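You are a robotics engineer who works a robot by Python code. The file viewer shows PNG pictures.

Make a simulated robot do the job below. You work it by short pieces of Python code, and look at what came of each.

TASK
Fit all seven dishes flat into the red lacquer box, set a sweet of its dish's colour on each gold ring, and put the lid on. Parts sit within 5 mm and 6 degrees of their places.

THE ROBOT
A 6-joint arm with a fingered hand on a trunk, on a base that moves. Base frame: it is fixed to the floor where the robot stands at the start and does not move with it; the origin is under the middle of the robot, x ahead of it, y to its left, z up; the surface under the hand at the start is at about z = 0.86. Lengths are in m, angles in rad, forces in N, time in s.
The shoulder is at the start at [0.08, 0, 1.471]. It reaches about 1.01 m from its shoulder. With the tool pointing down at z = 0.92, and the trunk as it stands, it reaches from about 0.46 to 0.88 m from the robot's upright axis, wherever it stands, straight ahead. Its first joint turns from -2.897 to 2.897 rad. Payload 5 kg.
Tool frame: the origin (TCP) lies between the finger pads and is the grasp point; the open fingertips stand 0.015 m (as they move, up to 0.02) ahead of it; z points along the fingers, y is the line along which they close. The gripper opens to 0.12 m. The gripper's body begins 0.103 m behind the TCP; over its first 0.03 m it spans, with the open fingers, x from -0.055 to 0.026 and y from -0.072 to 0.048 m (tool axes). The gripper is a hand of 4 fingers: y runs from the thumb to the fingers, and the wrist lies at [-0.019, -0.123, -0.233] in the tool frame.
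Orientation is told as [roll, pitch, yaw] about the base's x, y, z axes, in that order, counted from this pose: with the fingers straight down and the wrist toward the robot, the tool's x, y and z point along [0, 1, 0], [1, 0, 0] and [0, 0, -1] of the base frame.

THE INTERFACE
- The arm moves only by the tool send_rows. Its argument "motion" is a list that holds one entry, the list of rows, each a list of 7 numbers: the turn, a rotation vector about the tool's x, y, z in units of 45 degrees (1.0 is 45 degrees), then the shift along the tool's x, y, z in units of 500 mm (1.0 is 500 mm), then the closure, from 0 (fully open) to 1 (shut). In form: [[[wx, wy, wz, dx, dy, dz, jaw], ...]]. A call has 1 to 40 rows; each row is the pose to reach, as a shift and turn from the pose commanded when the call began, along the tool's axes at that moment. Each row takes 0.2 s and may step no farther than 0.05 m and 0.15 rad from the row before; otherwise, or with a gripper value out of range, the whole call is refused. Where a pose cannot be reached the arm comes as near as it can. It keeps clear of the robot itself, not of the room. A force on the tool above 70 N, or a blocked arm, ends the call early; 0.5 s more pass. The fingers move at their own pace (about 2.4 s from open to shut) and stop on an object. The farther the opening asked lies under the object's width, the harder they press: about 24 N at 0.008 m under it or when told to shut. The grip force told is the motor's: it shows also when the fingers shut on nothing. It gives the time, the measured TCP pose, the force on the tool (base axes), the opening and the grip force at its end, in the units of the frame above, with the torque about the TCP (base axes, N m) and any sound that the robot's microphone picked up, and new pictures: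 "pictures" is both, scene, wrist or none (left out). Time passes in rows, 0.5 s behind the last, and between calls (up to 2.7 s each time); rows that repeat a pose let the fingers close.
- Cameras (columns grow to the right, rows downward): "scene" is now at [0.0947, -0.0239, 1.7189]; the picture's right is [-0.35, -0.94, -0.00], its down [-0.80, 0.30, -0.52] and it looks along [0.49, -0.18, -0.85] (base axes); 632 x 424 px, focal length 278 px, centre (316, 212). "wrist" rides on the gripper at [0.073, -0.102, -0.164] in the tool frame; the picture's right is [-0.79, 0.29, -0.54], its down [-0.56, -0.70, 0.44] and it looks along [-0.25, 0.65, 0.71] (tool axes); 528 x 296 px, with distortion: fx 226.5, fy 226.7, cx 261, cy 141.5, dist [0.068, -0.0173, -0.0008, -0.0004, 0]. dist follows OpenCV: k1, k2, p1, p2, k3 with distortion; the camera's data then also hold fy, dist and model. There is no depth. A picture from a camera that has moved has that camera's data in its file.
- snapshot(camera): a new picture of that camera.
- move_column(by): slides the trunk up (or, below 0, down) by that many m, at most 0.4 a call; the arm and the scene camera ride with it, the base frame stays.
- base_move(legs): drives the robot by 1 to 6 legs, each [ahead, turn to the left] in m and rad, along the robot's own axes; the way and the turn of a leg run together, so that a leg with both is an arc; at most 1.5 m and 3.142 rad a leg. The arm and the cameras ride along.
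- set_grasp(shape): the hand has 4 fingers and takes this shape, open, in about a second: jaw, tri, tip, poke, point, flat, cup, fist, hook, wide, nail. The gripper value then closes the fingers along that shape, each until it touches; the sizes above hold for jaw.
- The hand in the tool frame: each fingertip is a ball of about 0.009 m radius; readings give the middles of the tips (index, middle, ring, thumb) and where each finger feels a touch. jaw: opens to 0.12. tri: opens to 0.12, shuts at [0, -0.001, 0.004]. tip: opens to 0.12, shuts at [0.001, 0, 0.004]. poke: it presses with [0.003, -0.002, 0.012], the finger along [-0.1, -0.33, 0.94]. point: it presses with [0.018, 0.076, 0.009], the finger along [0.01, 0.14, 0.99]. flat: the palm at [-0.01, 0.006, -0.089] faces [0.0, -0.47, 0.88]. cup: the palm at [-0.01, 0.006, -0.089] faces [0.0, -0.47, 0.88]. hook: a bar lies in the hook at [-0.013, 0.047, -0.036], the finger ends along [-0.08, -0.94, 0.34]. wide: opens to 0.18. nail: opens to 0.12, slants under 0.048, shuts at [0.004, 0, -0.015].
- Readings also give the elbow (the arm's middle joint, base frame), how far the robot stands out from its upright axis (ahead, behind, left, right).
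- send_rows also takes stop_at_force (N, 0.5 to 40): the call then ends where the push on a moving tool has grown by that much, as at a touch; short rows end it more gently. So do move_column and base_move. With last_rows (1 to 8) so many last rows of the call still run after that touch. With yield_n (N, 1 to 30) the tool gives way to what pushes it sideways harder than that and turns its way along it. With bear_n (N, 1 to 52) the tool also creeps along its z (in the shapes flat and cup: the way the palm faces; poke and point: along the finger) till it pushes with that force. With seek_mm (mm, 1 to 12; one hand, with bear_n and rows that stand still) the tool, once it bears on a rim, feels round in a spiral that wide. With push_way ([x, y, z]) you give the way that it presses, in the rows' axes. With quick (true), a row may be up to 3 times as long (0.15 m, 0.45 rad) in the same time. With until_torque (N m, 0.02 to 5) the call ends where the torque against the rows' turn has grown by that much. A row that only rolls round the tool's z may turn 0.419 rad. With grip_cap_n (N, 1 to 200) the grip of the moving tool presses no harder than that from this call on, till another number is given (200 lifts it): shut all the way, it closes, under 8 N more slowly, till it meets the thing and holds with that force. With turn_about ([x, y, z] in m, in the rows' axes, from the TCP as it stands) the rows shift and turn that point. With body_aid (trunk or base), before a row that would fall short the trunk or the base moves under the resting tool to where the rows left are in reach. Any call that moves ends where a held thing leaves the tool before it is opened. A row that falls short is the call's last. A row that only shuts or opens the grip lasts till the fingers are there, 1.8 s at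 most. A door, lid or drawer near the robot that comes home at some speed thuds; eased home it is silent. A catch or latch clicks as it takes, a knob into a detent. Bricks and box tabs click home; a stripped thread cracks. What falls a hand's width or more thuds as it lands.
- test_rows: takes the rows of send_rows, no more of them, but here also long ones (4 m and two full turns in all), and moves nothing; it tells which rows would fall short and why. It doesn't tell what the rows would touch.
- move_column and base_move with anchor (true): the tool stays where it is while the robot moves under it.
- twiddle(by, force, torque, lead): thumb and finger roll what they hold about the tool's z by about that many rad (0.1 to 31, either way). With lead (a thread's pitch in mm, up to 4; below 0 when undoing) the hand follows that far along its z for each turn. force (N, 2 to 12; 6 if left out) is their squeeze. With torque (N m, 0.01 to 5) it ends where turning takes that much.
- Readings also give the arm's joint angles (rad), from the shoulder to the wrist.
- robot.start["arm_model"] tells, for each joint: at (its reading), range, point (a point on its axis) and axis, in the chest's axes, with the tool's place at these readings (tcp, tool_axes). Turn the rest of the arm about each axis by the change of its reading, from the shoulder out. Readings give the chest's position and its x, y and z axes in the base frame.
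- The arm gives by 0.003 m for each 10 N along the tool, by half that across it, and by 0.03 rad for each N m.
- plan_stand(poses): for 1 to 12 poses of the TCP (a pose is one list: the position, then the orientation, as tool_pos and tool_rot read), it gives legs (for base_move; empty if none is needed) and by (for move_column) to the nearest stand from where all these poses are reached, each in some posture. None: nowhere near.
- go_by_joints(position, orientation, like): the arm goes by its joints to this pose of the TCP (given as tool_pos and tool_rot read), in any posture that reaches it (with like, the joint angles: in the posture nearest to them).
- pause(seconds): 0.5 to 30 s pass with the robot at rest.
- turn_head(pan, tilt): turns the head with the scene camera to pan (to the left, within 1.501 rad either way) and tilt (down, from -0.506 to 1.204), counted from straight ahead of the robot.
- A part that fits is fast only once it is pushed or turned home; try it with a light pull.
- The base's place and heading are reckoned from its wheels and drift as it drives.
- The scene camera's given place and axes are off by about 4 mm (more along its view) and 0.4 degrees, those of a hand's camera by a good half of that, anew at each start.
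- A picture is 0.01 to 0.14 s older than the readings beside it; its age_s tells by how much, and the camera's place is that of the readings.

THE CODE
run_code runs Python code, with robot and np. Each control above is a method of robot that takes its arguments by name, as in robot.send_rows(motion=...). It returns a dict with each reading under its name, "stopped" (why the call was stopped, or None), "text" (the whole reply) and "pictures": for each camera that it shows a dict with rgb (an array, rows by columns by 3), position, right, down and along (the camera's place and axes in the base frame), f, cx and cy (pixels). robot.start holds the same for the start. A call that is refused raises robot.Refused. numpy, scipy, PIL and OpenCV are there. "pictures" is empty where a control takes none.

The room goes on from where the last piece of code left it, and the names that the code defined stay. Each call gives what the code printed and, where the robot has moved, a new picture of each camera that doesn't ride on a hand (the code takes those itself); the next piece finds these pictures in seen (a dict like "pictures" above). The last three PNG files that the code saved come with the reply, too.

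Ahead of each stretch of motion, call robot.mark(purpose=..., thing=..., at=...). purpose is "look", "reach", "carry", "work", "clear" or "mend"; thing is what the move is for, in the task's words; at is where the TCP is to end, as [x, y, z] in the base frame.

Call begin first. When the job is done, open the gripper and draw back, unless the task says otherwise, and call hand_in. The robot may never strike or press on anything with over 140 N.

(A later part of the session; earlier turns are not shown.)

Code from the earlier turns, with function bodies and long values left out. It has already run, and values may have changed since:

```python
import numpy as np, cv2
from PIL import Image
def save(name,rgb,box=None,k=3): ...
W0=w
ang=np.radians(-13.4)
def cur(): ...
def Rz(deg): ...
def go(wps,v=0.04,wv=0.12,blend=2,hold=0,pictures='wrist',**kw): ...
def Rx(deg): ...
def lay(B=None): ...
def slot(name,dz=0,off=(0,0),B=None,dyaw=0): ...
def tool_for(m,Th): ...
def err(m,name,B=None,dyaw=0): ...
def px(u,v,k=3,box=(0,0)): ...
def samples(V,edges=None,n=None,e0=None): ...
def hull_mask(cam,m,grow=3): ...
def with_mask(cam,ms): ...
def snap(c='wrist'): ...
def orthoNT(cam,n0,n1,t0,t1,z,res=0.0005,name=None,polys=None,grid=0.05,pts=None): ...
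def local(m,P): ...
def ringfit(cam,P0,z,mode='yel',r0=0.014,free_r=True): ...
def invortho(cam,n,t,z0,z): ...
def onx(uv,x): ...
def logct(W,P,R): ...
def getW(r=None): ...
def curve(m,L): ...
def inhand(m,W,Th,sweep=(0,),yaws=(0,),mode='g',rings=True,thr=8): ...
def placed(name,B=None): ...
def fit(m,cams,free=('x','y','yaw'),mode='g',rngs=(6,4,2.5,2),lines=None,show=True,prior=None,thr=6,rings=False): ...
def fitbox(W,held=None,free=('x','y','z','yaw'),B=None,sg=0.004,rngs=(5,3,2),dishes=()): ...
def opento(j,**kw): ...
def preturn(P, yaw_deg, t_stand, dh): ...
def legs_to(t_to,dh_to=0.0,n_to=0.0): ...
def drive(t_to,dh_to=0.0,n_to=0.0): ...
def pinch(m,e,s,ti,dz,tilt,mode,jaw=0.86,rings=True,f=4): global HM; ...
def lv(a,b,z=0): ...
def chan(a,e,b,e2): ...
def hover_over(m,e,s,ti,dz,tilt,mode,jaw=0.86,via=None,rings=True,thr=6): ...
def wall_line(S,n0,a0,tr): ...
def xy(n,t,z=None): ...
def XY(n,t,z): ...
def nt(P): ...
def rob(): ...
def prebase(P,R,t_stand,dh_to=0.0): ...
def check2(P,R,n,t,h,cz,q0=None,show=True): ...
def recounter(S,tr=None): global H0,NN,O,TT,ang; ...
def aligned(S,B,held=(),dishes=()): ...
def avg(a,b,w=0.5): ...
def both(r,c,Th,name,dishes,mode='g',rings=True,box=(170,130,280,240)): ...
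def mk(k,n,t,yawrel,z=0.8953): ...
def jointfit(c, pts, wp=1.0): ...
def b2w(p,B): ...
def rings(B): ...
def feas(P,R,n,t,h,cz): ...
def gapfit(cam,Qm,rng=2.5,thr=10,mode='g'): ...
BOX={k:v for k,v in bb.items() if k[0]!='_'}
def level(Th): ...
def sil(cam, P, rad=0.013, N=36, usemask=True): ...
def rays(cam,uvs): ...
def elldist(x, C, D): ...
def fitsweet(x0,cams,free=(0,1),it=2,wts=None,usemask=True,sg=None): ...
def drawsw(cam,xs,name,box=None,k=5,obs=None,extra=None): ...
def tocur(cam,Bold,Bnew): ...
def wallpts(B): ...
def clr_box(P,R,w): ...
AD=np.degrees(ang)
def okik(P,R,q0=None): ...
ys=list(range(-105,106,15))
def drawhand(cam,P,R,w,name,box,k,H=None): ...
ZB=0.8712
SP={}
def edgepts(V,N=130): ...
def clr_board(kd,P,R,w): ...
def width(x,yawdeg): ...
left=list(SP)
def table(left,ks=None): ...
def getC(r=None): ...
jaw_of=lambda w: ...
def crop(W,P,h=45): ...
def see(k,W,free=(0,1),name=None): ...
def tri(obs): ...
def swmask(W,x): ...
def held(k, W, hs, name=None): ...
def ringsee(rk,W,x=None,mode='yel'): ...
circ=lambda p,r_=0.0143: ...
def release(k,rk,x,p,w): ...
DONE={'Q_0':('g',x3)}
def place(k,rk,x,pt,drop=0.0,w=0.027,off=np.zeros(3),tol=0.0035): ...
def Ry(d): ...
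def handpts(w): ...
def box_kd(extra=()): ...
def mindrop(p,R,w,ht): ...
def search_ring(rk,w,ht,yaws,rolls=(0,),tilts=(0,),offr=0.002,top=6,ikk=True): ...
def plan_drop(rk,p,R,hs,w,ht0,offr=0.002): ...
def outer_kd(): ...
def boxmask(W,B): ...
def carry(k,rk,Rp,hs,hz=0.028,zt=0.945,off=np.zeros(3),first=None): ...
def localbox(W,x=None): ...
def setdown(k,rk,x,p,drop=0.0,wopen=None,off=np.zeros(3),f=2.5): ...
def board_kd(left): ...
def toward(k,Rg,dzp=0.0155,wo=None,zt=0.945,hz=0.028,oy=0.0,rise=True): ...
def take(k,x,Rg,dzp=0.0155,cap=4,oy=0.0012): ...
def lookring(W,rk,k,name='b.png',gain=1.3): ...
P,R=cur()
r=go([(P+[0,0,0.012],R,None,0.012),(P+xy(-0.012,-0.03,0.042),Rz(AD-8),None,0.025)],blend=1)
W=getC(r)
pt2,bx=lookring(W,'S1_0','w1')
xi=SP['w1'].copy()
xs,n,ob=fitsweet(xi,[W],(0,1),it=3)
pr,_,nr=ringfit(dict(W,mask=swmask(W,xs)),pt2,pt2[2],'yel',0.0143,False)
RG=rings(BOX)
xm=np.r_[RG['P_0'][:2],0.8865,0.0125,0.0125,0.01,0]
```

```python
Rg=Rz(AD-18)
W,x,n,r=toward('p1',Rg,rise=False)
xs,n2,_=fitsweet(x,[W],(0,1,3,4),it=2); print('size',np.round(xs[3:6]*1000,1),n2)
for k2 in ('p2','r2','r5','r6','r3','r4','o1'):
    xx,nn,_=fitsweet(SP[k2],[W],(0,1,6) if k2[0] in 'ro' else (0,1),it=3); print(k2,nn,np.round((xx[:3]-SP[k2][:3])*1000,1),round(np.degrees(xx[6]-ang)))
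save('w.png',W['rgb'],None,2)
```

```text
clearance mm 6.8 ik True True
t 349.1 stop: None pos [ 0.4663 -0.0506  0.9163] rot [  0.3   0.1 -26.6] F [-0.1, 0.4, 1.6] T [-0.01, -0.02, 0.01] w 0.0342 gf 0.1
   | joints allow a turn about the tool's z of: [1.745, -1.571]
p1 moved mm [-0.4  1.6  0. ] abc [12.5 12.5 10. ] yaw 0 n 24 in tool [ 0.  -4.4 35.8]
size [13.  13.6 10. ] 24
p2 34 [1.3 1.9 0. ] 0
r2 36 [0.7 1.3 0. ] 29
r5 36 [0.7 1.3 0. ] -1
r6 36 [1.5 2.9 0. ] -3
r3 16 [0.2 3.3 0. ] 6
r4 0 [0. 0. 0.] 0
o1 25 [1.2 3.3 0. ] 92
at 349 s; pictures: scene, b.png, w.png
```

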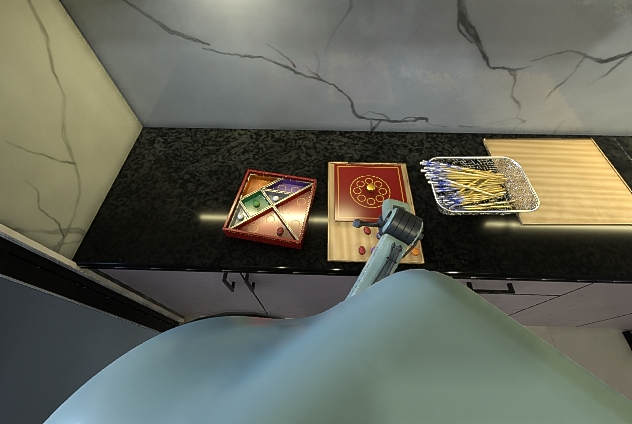

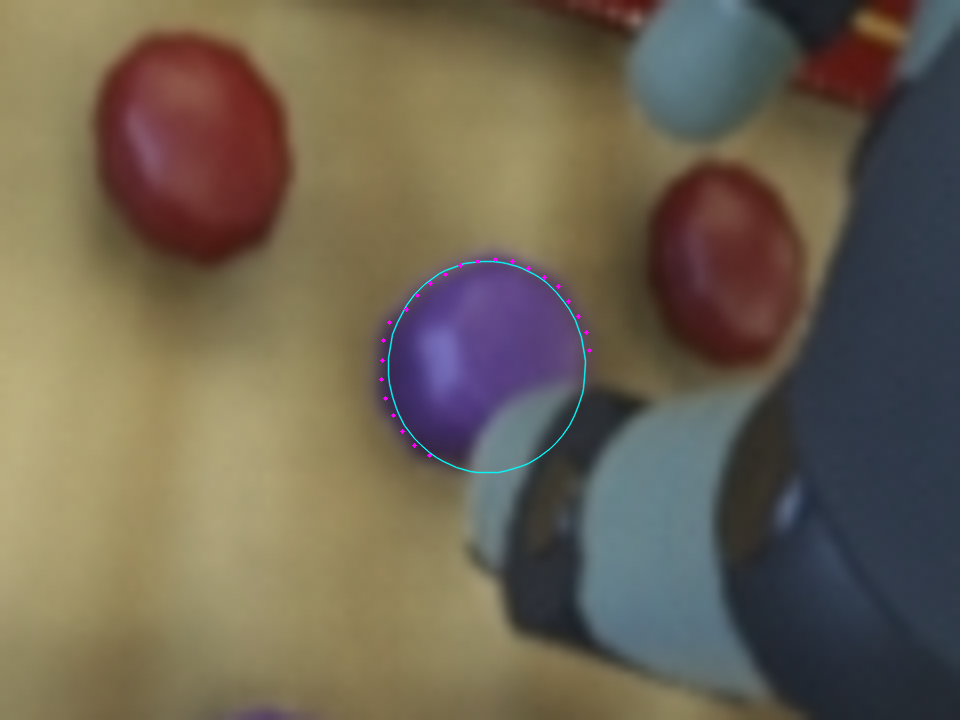

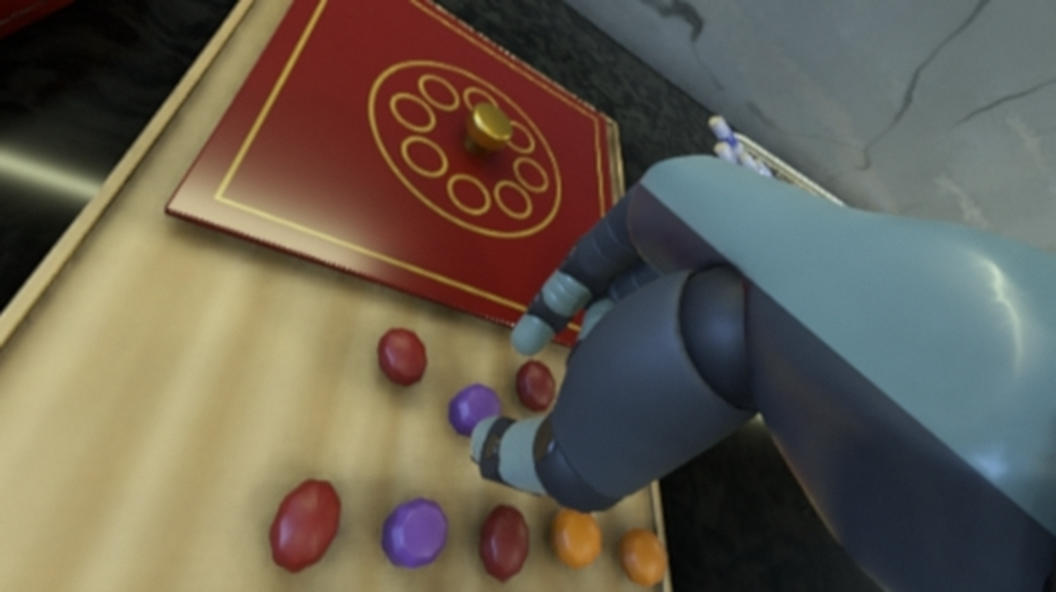

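```python
Wl=W
for k2 in ('p2','r2','r5','r6','r3','o1','o2'):
    xx,nn,_=fitsweet(SP[k2],[W],(0,1,6) if k2[0] in 'r' else (0,1),it=3)
    if nn>15: SP[k2][:2]=0.35*SP[k2][:2]+0.65*xx[:2]; SP[k2][6]=xx[6]
SP['r4'][:2]+=[0.0005,0.002]
hs=take('p1',x,Rg,dzp=0.0160)
if hs is not None:
    Rp=Rz(AD-75); W,x,p,p2=carry('p1','P_0',Rp,hs)
```

```text
t 350.6 stop: None pos [ 0.4615 -0.0497  0.8857] rot [ -0.2  -0.1 -27. ] F [0.6, -0.2, -0.5] T [-0.01, 0.01, 0.0] w 0.0342 gf 0.0
   | joints allow a turn about the tool's z of: [1.92, -1.745]
p1 moved mm [-1.6  0.6  0. ] abc [12.5 12.5 10. ] yaw 0 n 15 in tool [ 1.3 -1.4  5.2]
t 351.9 stop: None pos [ 0.4616 -0.0498  0.8856] rot [ -0.2  -0.2 -27. ] F [0.0, 0.6, 0.0] T [0.01, -0.01, -0.01] w 0.0166 gf 3.5
   | mean force: [0.12, -0.06, -0.22]
   | touch: [[0.0013, 0.0087, 0.0058], -, -, [-0.0001, -0.0138, 0.0036]]
   | joints allow a turn about the tool's z of: [1.92, -1.745]
[[0.0015, 0.0156, 0.0052], [-0.0109, -0.0046, -0.0594], [-0.0333, -0.0076, -0.0701], [0.0, -0.0227, 0.0038]]
p1 moved mm [-1.2 -0.4  0. ] abc [12.5 12.5 10. ] yaw 0 n 16 in tool [ 0.5 -2.5  5.1]
t 355.8 stop: None pos [0.7031 0.2539 0.918 ] rot [  0.1  -0.1 -84.1] F [0.1, 0.3, -0.7] T [0.04, 0.02, 0.02] w 0.0151 gf 3.6
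   | touch: [[0.0004, 0.0095, 0.0066], -, -, [0.0022, -0.0138, 0.0041]]
   | joints allow a turn about the tool's z of: [0.349, -2.967]
 held p1 in tool [ 2.2 -2.9  5.1] was [ 0.5 -2.5  5.1] n 16
 ring P_0 own fit mm [1.2 0.9] n 21 | dish fit [0.8 0.5] n 52
at 356 s; pictures: scene, b.png, a.png
```

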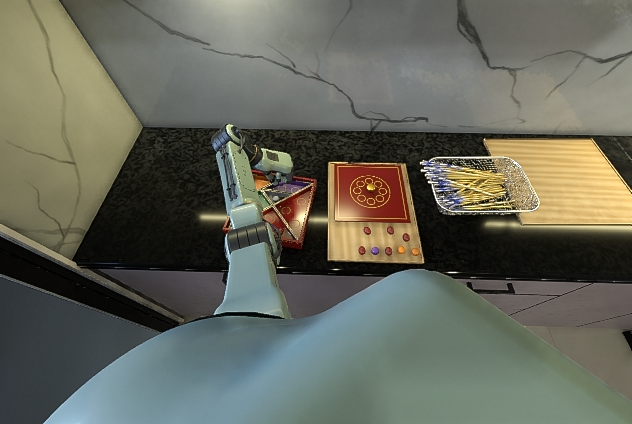

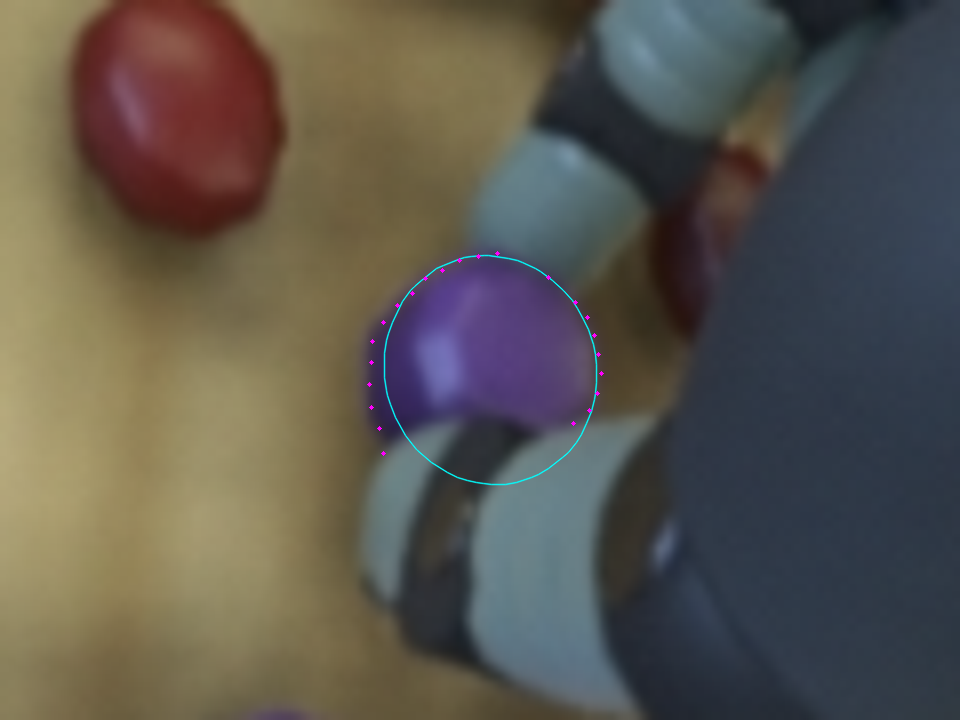

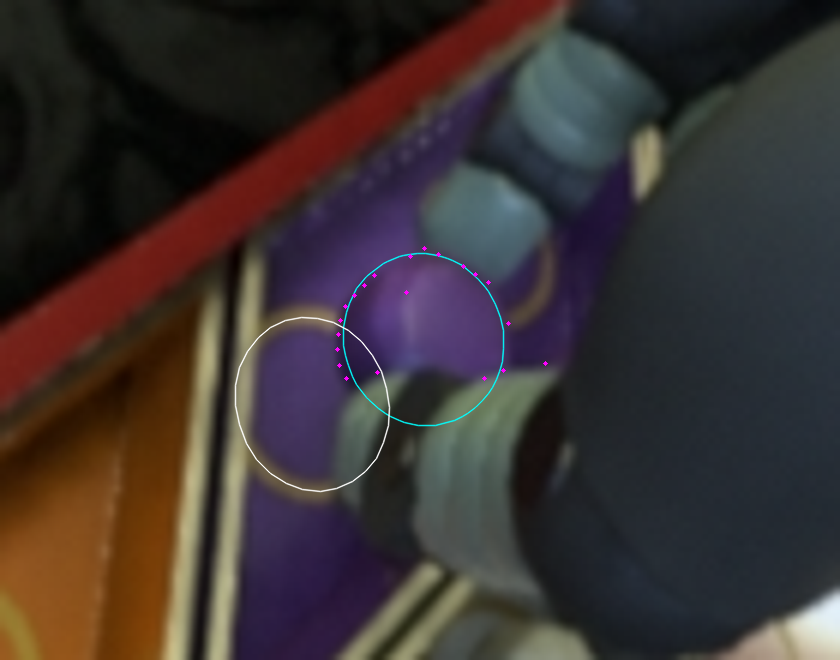

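```python
P,R=cur(); x[:3]=0.5*(x[:3]+P+R@hs[0])
x3=place('p1','P_0',x,0.5*(p+p2),drop=0.0003,w=0.027)
if x3 is not None:
    Image.open('a.png').save('c.png')
    Rg=Rz(AD-60); W,x,n,r=toward('r2',Rg,wo=0.031)
    save('s.png',r['pictures']['scene']['rgb'],(215,160,325,255),9)
```

```text
t 357.3 stop: None pos [0.7034 0.2537 0.8915] rot [  0.1  -0.1 -84.1] F [0.7, -0.3, 0.6] T [-0.02, 0.0, 0.0] w 0.0137 gf 3.5
   | touch: [[0.0017, 0.0107, 0.0056], -, -, [0.001, -0.0131, 0.0039]]
   | joints allow a turn about the tool's z of: [0.175, -2.793]
 held p1 in tool [ 2.  -2.7  5.1] was [ 1.4 -2.7  5.1] n 17
 over ring mm [ 0.7 -0.2  0.6]
t 358.8 stop: None pos [0.7034 0.2536 0.8919] rot [  0.1  -0.1 -84.1] F [0.4, -0.7, 0.0] T [0.02, -0.03, 0.04] w 0.0289 gf 0.0
   | mean force: [0.23, -0.09, -0.06]
   | joints allow a turn about the tool's z of: [0.175, -2.793]
 released: off ring mm [ 0.2 -0. ] n 11
clearance mm 8.9 ik True True
t 361.9 stop: None pos [ 0.4868 -0.0102  0.9135] rot [  0.1   0.2 -69.2] F [0.6, 0.1, -0.6] T [0.03, 0.0, 0.0] w 0.0339 gf 0.1
   | joints allow a turn about the tool's z of: [0.873, -2.443]
r2 moved mm [0.3 1.1 0. ] abc [13.8 10.6  9. ] yaw 36 n 26 in tool [ 0.  0. 33.]
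at 362 s; pictures: scene, c.png, b.png, s.png
```

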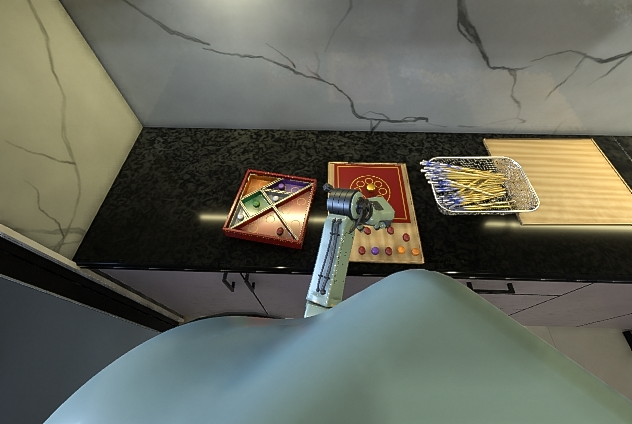

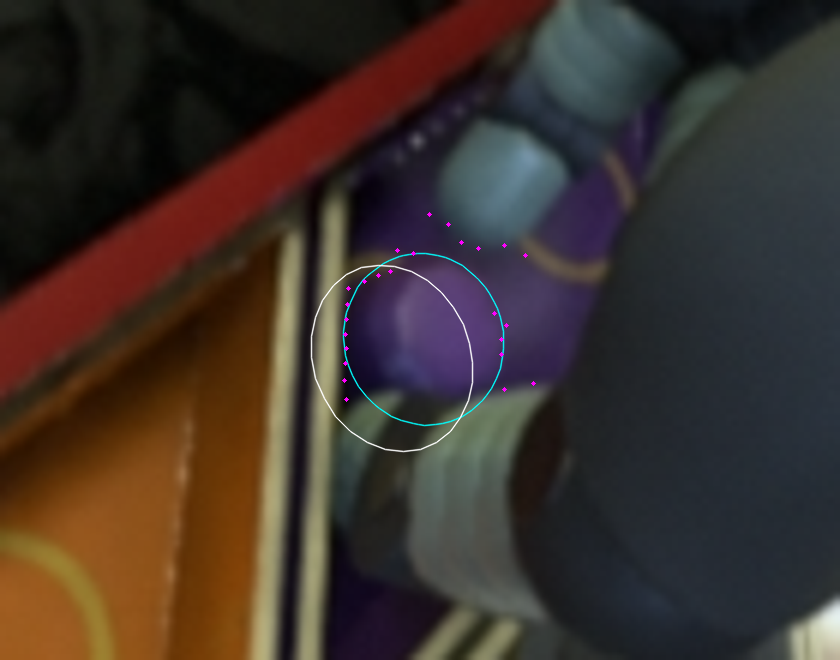

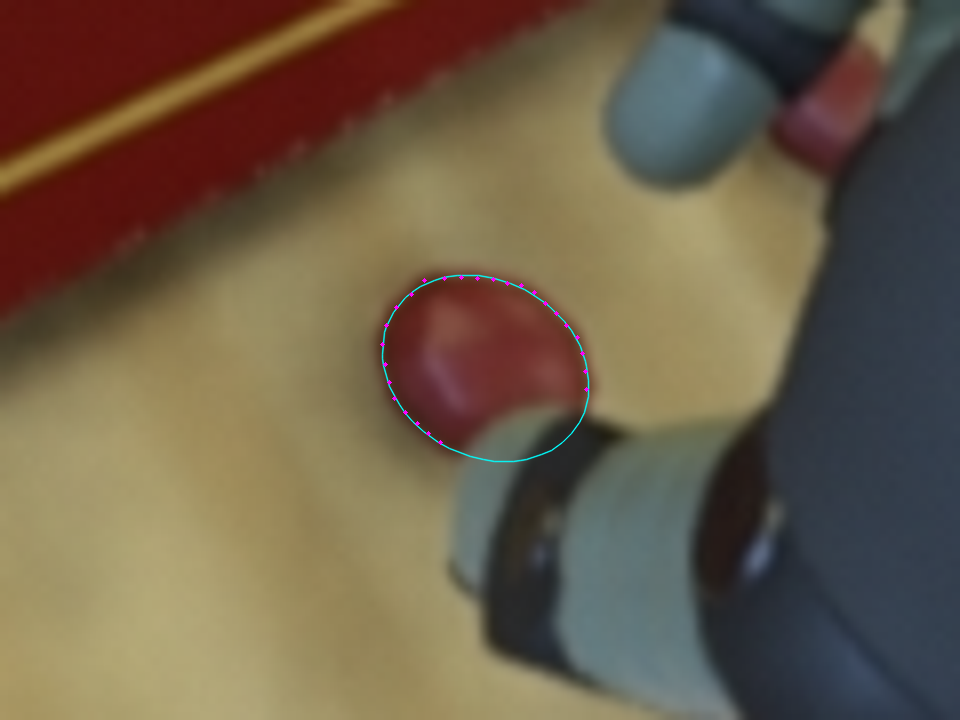

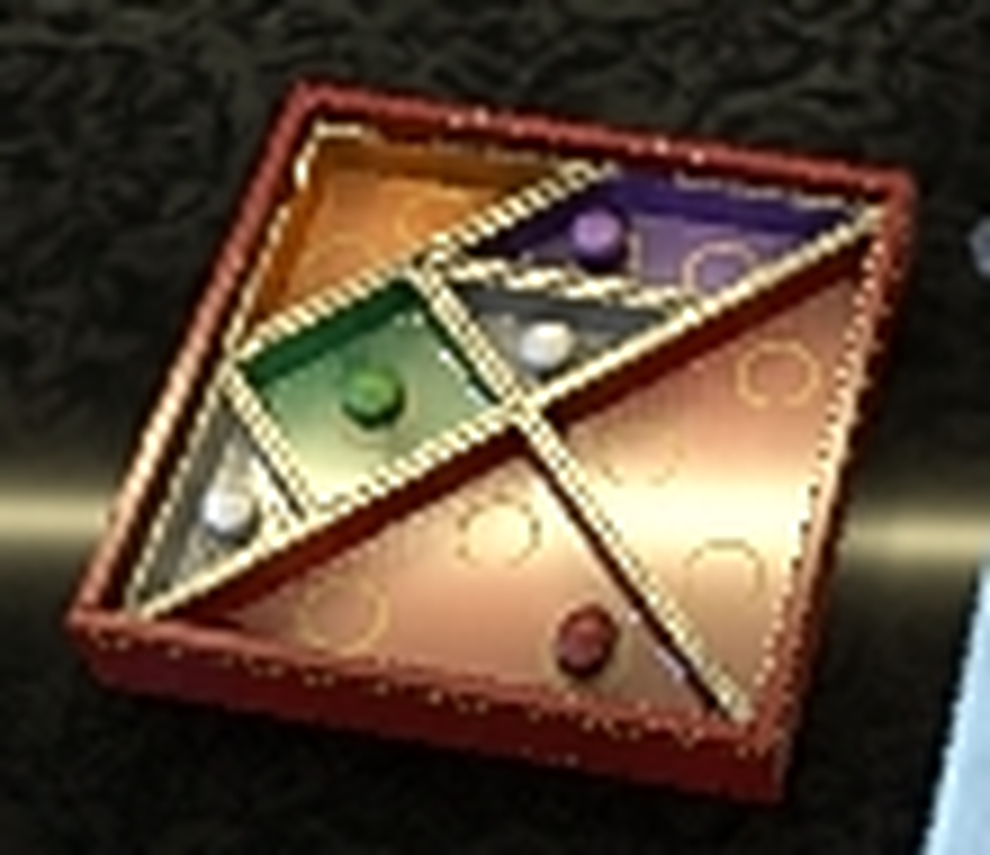

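```python
def job(k,x,Rg,rk,Rp,dzp=0.0150,w=0.026,drop=0.0003,off=np.zeros(3),oy=0.0012):
    hs=take(k,x,Rg,dzp=dzp,oy=oy)
    if hs is None: return None
    W,x,p,p2=carry(k,rk,Rp,hs,off=off)
    if x is None: return None
    P,R=cur(); xe=P+R@hs[0]
    if np.linalg.norm(x[:3]-xe)>0.003 or np.linalg.norm(p-p2)>0.003 or np.linalg.norm(p2-RG[rk])>0.004: print('CHECK'); globals().update(hs=hs,x=x,p=p,p2=p2); return None
    x[:3]=0.5*(x[:3]+xe)+R@np.array([0,0.0006,0])
    x3=place(k,rk,x,0.5*(p+p2),drop=drop,w=w,off=off); Image.open('a.png').save('c.png')
    return x3
x3=job('r2',x,Rg,'L2_0',Rz(AD-64))
if x3 is not None:
    table(left,['p2']); Rg=Rz(AD-56); W,x,n,r=toward('p2',Rg,wo=0.031)
    drawsw(W,[SP[k_] for k_ in left],'a.png',crop(W,x[:3],70),6)
```

```text
t 363.4 stop: None pos [ 0.486  -0.0126  0.8869] rot [ -0.2  -0.1 -68.7] F [0.0, -0.3, 0.1] T [0.01, -0.01, -0.01] w 0.0339 gf 0.0
   | joints allow a turn about the tool's z of: [1.047, -2.618]
r2 moved mm [ 0.7 -1.4  0. ] abc [13.8 10.6  9. ] yaw 36 n 24 in tool [ 1.8 -0.5  6.4]
t 365.1 stop: None pos [ 0.486  -0.0119  0.8887] rot [ -0.2  -0.2 -68.8] F [-0.1, -0.2, 1.1] T [0.0, 0.0, 0.01] w 0.012 gf 4.2
   | mean force: [-0.15, 0.06, 0.46]
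   | touch: [[0.0018, 0.0091, 0.0081], -, -, [0.0016, -0.011, 0.0058]]
   | joints allow a turn about the tool's z of: [1.047, -2.618]
[[0.002, 0.0148, 0.0056], [-0.0115, -0.0038, -0.0625], [-0.0326, -0.0083, -0.0708], [0.0003, -0.0176, 0.0039]]
r2 moved mm [-0.4  2.1  0. ] abc [13.8 10.6  9. ] yaw 39 n 23 in tool [ 1.9 -2.   8.2]
t 368.7 stop: None pos [0.5476 0.3585 0.9202] rot [ -0.1   0.1 -73.1] F [0.6, -0.4, 0.1] T [0.03, -0.03, 0.02] w 0.0126 gf 4.1
   | touch: [[0.0017, 0.0078, 0.0079], -, -, [0.002, -0.0114, 0.0073]]
   | joints allow a turn about the tool's z of: [0.0, -3.142]
 held r2 in tool [ 2.5 -1.7  8.2] was [ 1.9 -2.   8.2] n 12
 ring L2_0 own fit mm [-1.3  3.6] n 24 | dish fit [-2.1  2.1] n 35
t 370.2 stop: None pos [0.5504 0.3598 0.8958] rot [ -0.1   0.2 -73.1] F [0.3, 0.5, 0.0] T [0.0, -0.01, 0.0] w 0.0126 gf 4.3
   | touch: [[0.0015, 0.0093, 0.0078], -, -, [0.0011, -0.0097, 0.006]]
   | joints allow a turn about the tool's z of: [0.175, -3.316]
 held r2 in tool [ 2.  -1.6  8.2] was [ 2.2 -1.2  8.2] n 10
 over ring mm [ 2.3 -1.8  1.8]
t 371.9 stop: None pos [0.5505 0.3597 0.8962] rot [ -0.1   0.2 -73.1] F [0.1, 0.1, -0.1] T [-0.01, 0.0, 0.0] w 0.0286 gf 0.1
   | mean force: [-0.03, 0.21, 0.08]
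   | joints allow a turn about the tool's z of: [0.175, -3.316]
 released: off ring mm [1.3 2.8] n 13
       -105  -90  -75  -60  -45  -30  -15    0   15   30   45   60   75   90  105
p2       -6   -7   -5    2    1   -2   -3   -3   -3   -2    1    1   -5   -7   -4  long axis 0
clearance mm 4.6 ik True True
t 375.8 stop: None pos [ 0.4129 -0.0169  0.9132] rot [  0.1  -0.2 -65. ] F [0.7, 0.2, -0.4] T [0.0, 0.02, 0.0] w 0.0312 gf 0.1
   | joints allow a turn about the tool's z of: [0.873, -2.094]
p2 moved mm [-0.7  1.3  0. ] abc [12.5 12.5 10. ] yaw 0 n 24 in tool [-1.1  1.2 32.7]
at 376 s; pictures: scene, c.png, b.png, a.png
```

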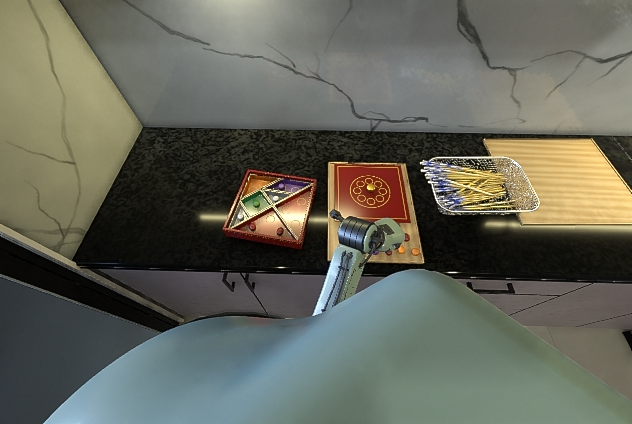

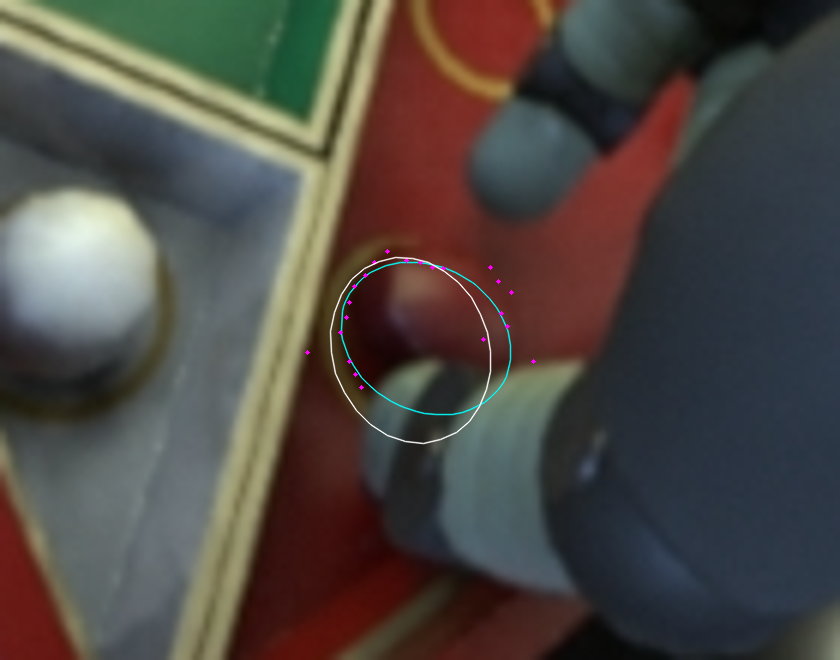

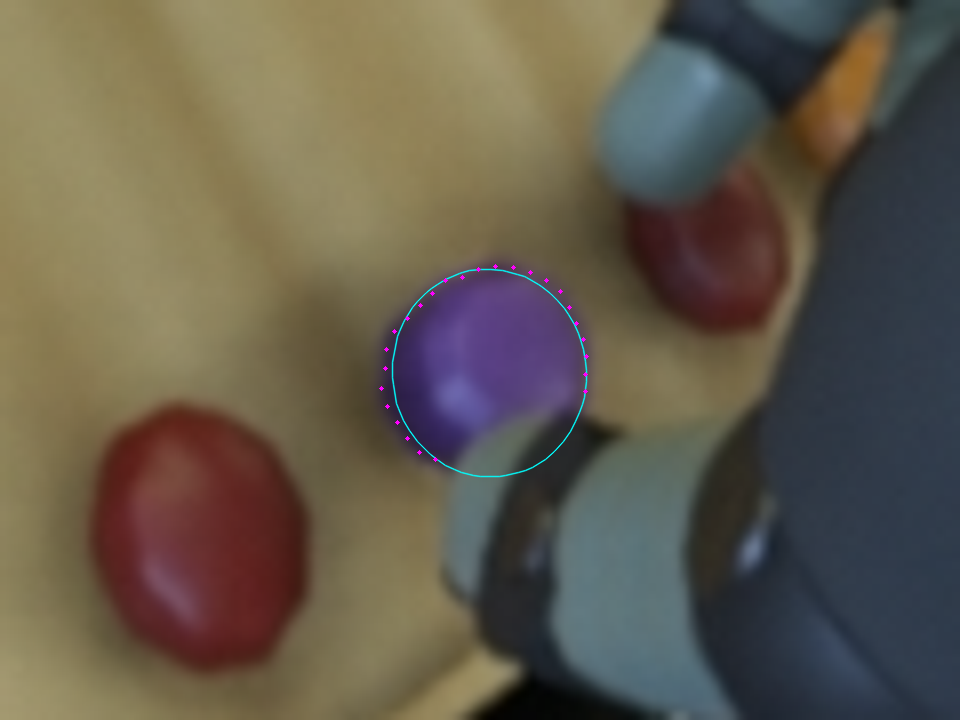

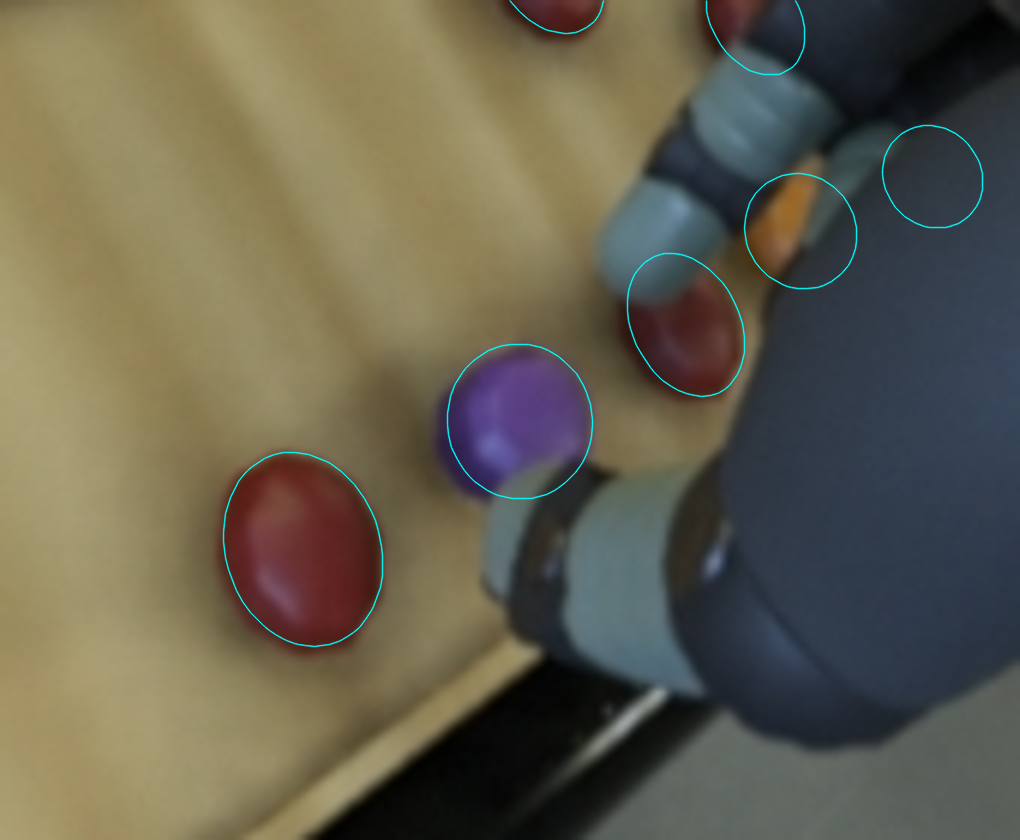

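```python
def place(k,rk,x,pt,drop=0.0,w=0.027,off=np.zeros(3),tol=0.003):
    W,x2,r=setdown(k,rk,x,pt,drop,off=off)
    P,R=cur(); bl=localbox(W,x2); pb=rings(bl)[rk]; pr,_,nr=ringfit(dict(W,mask=swmask(W,x2)),pb,pb[2],'yel',0.0143,False)
    pt2=0.5*(pb+pr) if nr>=8 and np.linalg.norm(pb-pr)<0.003 else pb
    xs=P+R@((x[:3]-W0[0])@W0[1]); e=(xs-pt2-off)[:2]; h=xs[2]-pt[2]-(SP[k][2]-ZB)
    print(' same-picture error mm',np.round(e*1000,1),'height',round(h*1000,1),'ring pts',nr,np.round((pr-pb)[:2]*1000,1))
    if np.linalg.norm(e)<tol and h<drop+0.004 and 'touch' in r['text']:
        x3=release(k,rk,x2,pt2,w); left.remove(k); x3[:2]=xs[:2]; DONE[rk]=(k,x3); return x3
    drawsw(W,[x2],'a.png',crop(W,x2[:3],55),6,extra=[circ(pt2)]); print('NOT RELEASED'); globals().update(x2=x2,pt2=pt2,e_=e,h_=h); return None
def job(k,x,Rg,rk,Rp,dzp=0.0150,w=0.026,drop=0.0003,off=np.zeros(3),oy=0.0012):
    global W0
    hs=take(k,x,Rg,dzp=dzp,oy=oy)
    if hs is None: return None
    W,x,p,p2=carry(k,rk,Rp,hs,off=off)
    if x is None: return None
    P,R=W0=cur(); xe=P+R@hs[0]
    if np.linalg.norm(x[:3]-xe)>0.003 or np.linalg.norm(p-p2)>0.003 or np.linalg.norm(p2-RG[rk])>0.004: print('CHECK'); globals().update(hs=hs,x=x,p=p,p2=p2); return None
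    x[:3]=0.5*(x[:3]+xe)+R@np.array([0,0.0006,0])
    x3=place(k,rk,x,0.5*(p+p2),drop=drop,w=w,off=off); Image.open('a.png').save('c.png')
    return x3
x3=job('p2',x,Rg,'P_1',Rz(AD-73),dzp=0.0162,w=0.027)
if x3 is not None:
    table(left,['r5']); Rg=Rz(AD-78); W,x,n,r=toward('r5',Rg,wo=0.030)
    save('s.png',r['pictures']['scene']['rgb'],(215,160,325,255),9)
```

```text
t 377.4 stop: None pos [ 0.412  -0.0192  0.8887] rot [  0.1  -0.2 -65.1] F [0.0, 0.7, -1.0] T [0.0, -0.03, 0.02] w 0.0312 gf 0.1
   | joints allow a turn about the tool's z of: [1.047, -2.094]
p2 moved mm [-0.7 -0.5  0. ] abc [12.5 12.5 10. ] yaw 0 n 17 in tool [-0.1 -0.3  8.2]
t 378.7 stop: None pos [ 0.4121 -0.0191  0.8888] rot [  0.1  -0.2 -65.1] F [0.3, 0.3, 0.1] T [0.02, 0.03, -0.01] w 0.0226 gf 3.9
   | mean force: [0.03, 0.13, -0.01]
   | touch: [[0.0013, 0.0128, 0.0055], -, -, [-0.002, -0.0107, 0.0045]]
   | joints allow a turn about the tool's z of: [1.047, -2.094]
[[0.001, 0.0188, 0.0047], [-0.0111, -0.0053, -0.0609], [-0.0325, -0.0081, -0.071], [0.0001, -0.0195, 0.0029]]
p2 moved mm [-0.3 -0.5  0. ] abc [12.5 12.5 10. ] yaw 0 n 13 in tool [-0.7  0.1  8.3]
t 382.4 stop: None pos [0.6893 0.2088 0.9218] rot [  0.    0.3 -81.8] F [0.1, 0.2, -0.2] T [0.03, 0.01, -0.02] w 0.0226 gf 4.3
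   | touch: [[0.0011, 0.0123, 0.005], -, -, [0.0, -0.0112, 0.0047]]
   | joints allow a turn about the tool's z of: [0.524, -2.967]
 held p2 in tool [ 0.9 -0.7  8.3] was [-0.7  0.1  8.3] n 7
 ring P_1 own fit mm [-0.3  0.1] n 19 | dish fit [-0.7  0. ] n 60
t 384.0 stop: None pos [0.6883 0.2085 0.894 ] rot [  0.    0.3 -81.8] F [-0.1, 0.3, 0.2] T [-0.04, -0.03, 0.0] w 0.0226 gf 3.9
   | touch: [[0.001, 0.0124, 0.0044], -, -, [0.0005, -0.011, 0.0054]]
   | joints allow a turn about the tool's z of: [0.524, -2.793]
 held p2 in tool [-0.4  2.7  8.3] was [0.1 0.3 8.3] n 7
 over ring mm [ 0.8 -2.9 -0.1]
B {'x': 0.6204, 'y': 0.2896, 'yaw': -18.62} mad 0.29 good 45 [[4, 0, 8], [0, 0, 0], [3, 0, 7], [9, 2, 3, 17], [0, 0, 0], [0, 0, 10], [0, 0, 0, 0]]
 same-picture error mm [ 0.2 -0.3] height -0.1 ring pts 12 [ 0.3 -0.1]
t 385.1 stop: None pos [0.6882 0.2085 0.8942] rot [  0.    0.3 -81.8] F [-0.2, 0.9, -0.5] T [0.0, -0.01, -0.01] w 0.0268 gf 0.0
   | mean force: [0.36, -0.13, -0.11]
   | joints allow a turn about the tool's z of: [0.524, -2.793]
 released: off ring mm [ 0.3 -1. ] n 8
       -105  -90  -75  -60  -45  -30  -15    0   15   30   45   60   75   90  105
r5       12   18   12    6    1   -2   -3   -3   -3   -2    1    6   12   18   12  long axis -1
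clearance mm 13.7 ik True True
t 388.1 stop: None pos [0.4193 0.02   0.9151] rot [  0.1  -0.2 -86.8] F [-0.3, -0.8, -0.1] T [0.02, 0.0, -0.02] w 0.0322 gf 0.0
   | joints allow a turn about the tool's z of: [0.349, -2.443]
r5 moved mm [-0.7  0.7  0. ] abc [13.8 10.6  9. ] yaw 0 n 26 in tool [ 0.3 -2.3 34.6]
at 388 s; pictures: scene, c.png, b.png, s.png
```

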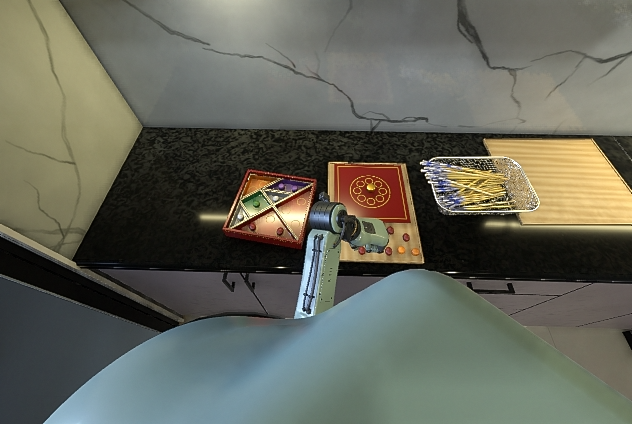

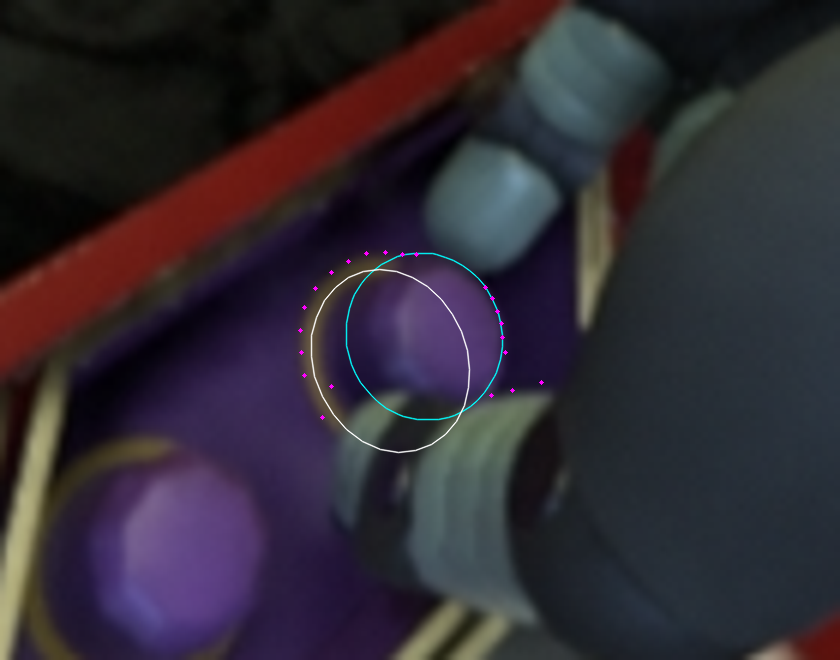

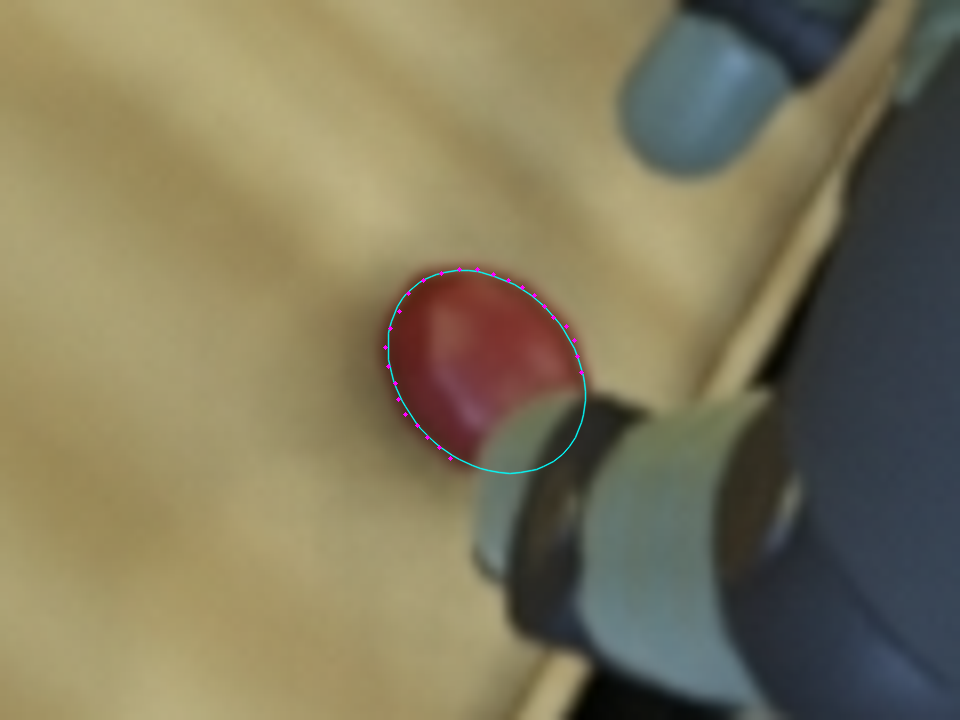

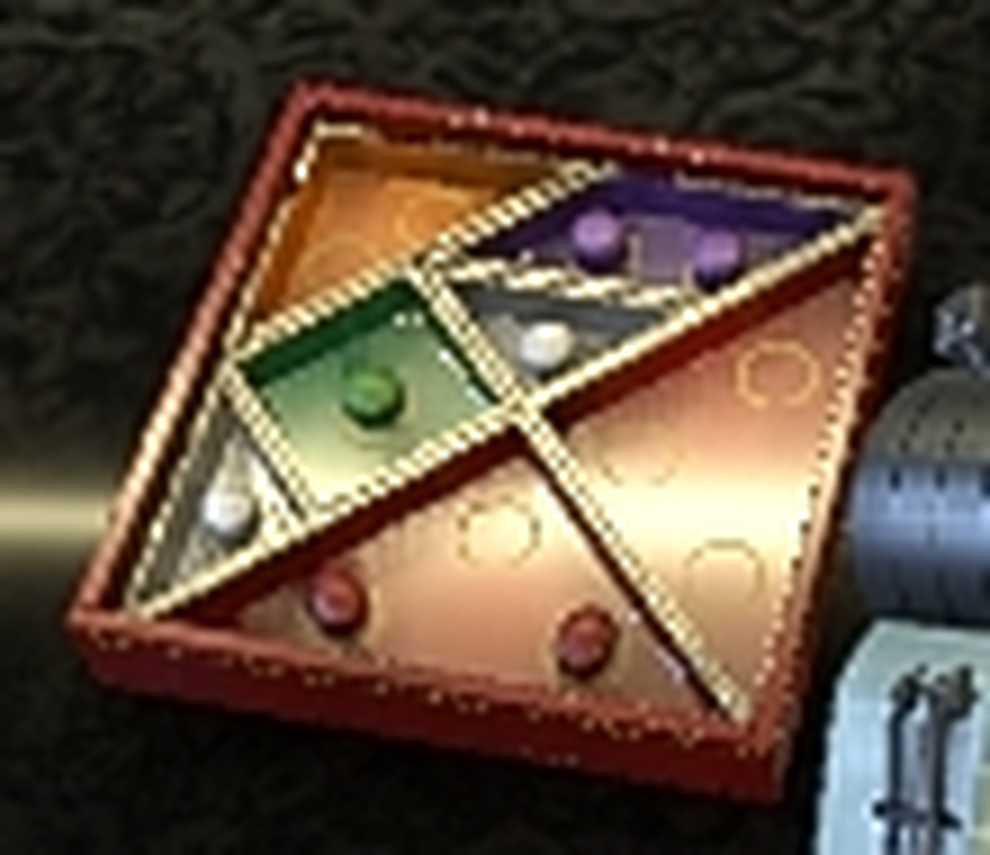

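```python
x3=job('r5',x,Rg,'L1_2',Rz(AD-38))
KD=box_kd()
for k_,ro in (('r4',20),('r6',20),('r6',-20),('r3',-20),('r3',20),('r4',-20),('o1',12),('o2',12)):
    kd=board_kd([i for i in left if i!=k_]); row=[]
    for y in ys:
        R_=Rz(AD+y)@Ry(ro); Pg=np.r_[SP[k_][:2],ZB+0.011]-R_@np.array([0,0,0.004])
        row.append('%3d%s'%(round(1000*clr_board(kd,Pg,R_,width(SP[k_],AD+y)+0.007)),' ' if okik(Pg,R_)[0] and okik(Pg+[0,0,0.055],R_)[0] else '!'))
    print('%s %3d'%(k_,ro),' '.join(row))
print('      ',' '.join('%3d '%y for y in ys))
```

```text
t 389.6 stop: None pos [0.4187 0.0208 0.8858] rot [  0.   -0.3 -86.8] F [0.0, 0.3, 0.7] T [-0.01, 0.0, 0.01] w 0.0322 gf 0.1
   | joints allow a turn about the tool's z of: [0.524, -2.618]
r5 moved mm [1.4 0.2 0. ] abc [13.8 10.6  9. ] yaw 0 n 24 in tool [ 2.3 -1.5  5.3]
t 391.1 stop: None pos [0.4187 0.0208 0.886 ] rot [  0.1  -0.3 -86.8] F [0.2, -0.5, 1.8] T [0.02, 0.01, -0.01] w 0.0155 gf 3.8
   | mean force: [0.15, -0.31, 0.47]
   | touch: [[0.0017, 0.0096, 0.0078], -, -, [-0.0004, -0.0099, 0.0064]]
   | joints allow a turn about the tool's z of: [0.524, -2.618]
[[0.0023, 0.0168, 0.0048], [-0.0112, -0.0052, -0.0607], [-0.033, -0.0087, -0.0714], [0.0004, -0.0184, 0.0034]]
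r5 moved mm [0.2 0.6 0. ] abc [13.8 10.6  9. ] yaw 3 n 21 in tool [ 2.5 -2.1  5.5]
t 394.1 stop: None pos [0.6374 0.189  0.9189] rot [ -0.1   0.2 -47.7] F [0.0, -0.8, 1.2] T [0.02, -0.03, 0.01] w 0.0151 gf 4.1
   | touch: [[0.0027, 0.0107, 0.0068], -, -, [0.0002, -0.0101, 0.0079]]
   | joints allow a turn about the tool's z of: [1.745, -2.793]
 held r5 in tool [-2.9 -1.   5.5] was [ 2.5 -2.1  5.5] n 10
 ring L1_2 own fit mm [-1.3  2.2] n 23 | dish fit [-2.   1.2] n 32
CHECK
r4  20   8    7    7    9    4    2    4    8    6    7    7    2!   1!   6!  12!
r6  20  -3   -7   -8   -4    1   -2   -3   -3   -3   -2    1!   2!  -3!  -6!  -5!
r6 -20  -5!  -8!  -7   -2    1   -2   -3   -3   -3   -2    1    4   -1!  -5!  -6!
r3 -20   4!  11   10    3   -2   -5   -7   -8   -7   -4    2    7    6    9!  14!
r3  20   1    6   14    9    2   -4   -7   -7   -7   -5   -1    4    9!  13!  13!
r4 -20   6    7    8   10    7    3    2    5    8    6    2    0    4   11!  11!
o1  12  -3   -6   -5    0    2   -2    0   -1    0    1    5!   3!  -4!  -8!  -8!
o2  12  -4   -3   -4   -4   -4   -2   -3   -3   -3   -2   -3!  -3!  -3!  -5!  -3!
       -105  -90  -75  -60  -45  -30  -15    0   15   30   45   60   75   90  105
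at 394 s; pictures: scene, b.png, a.png
```

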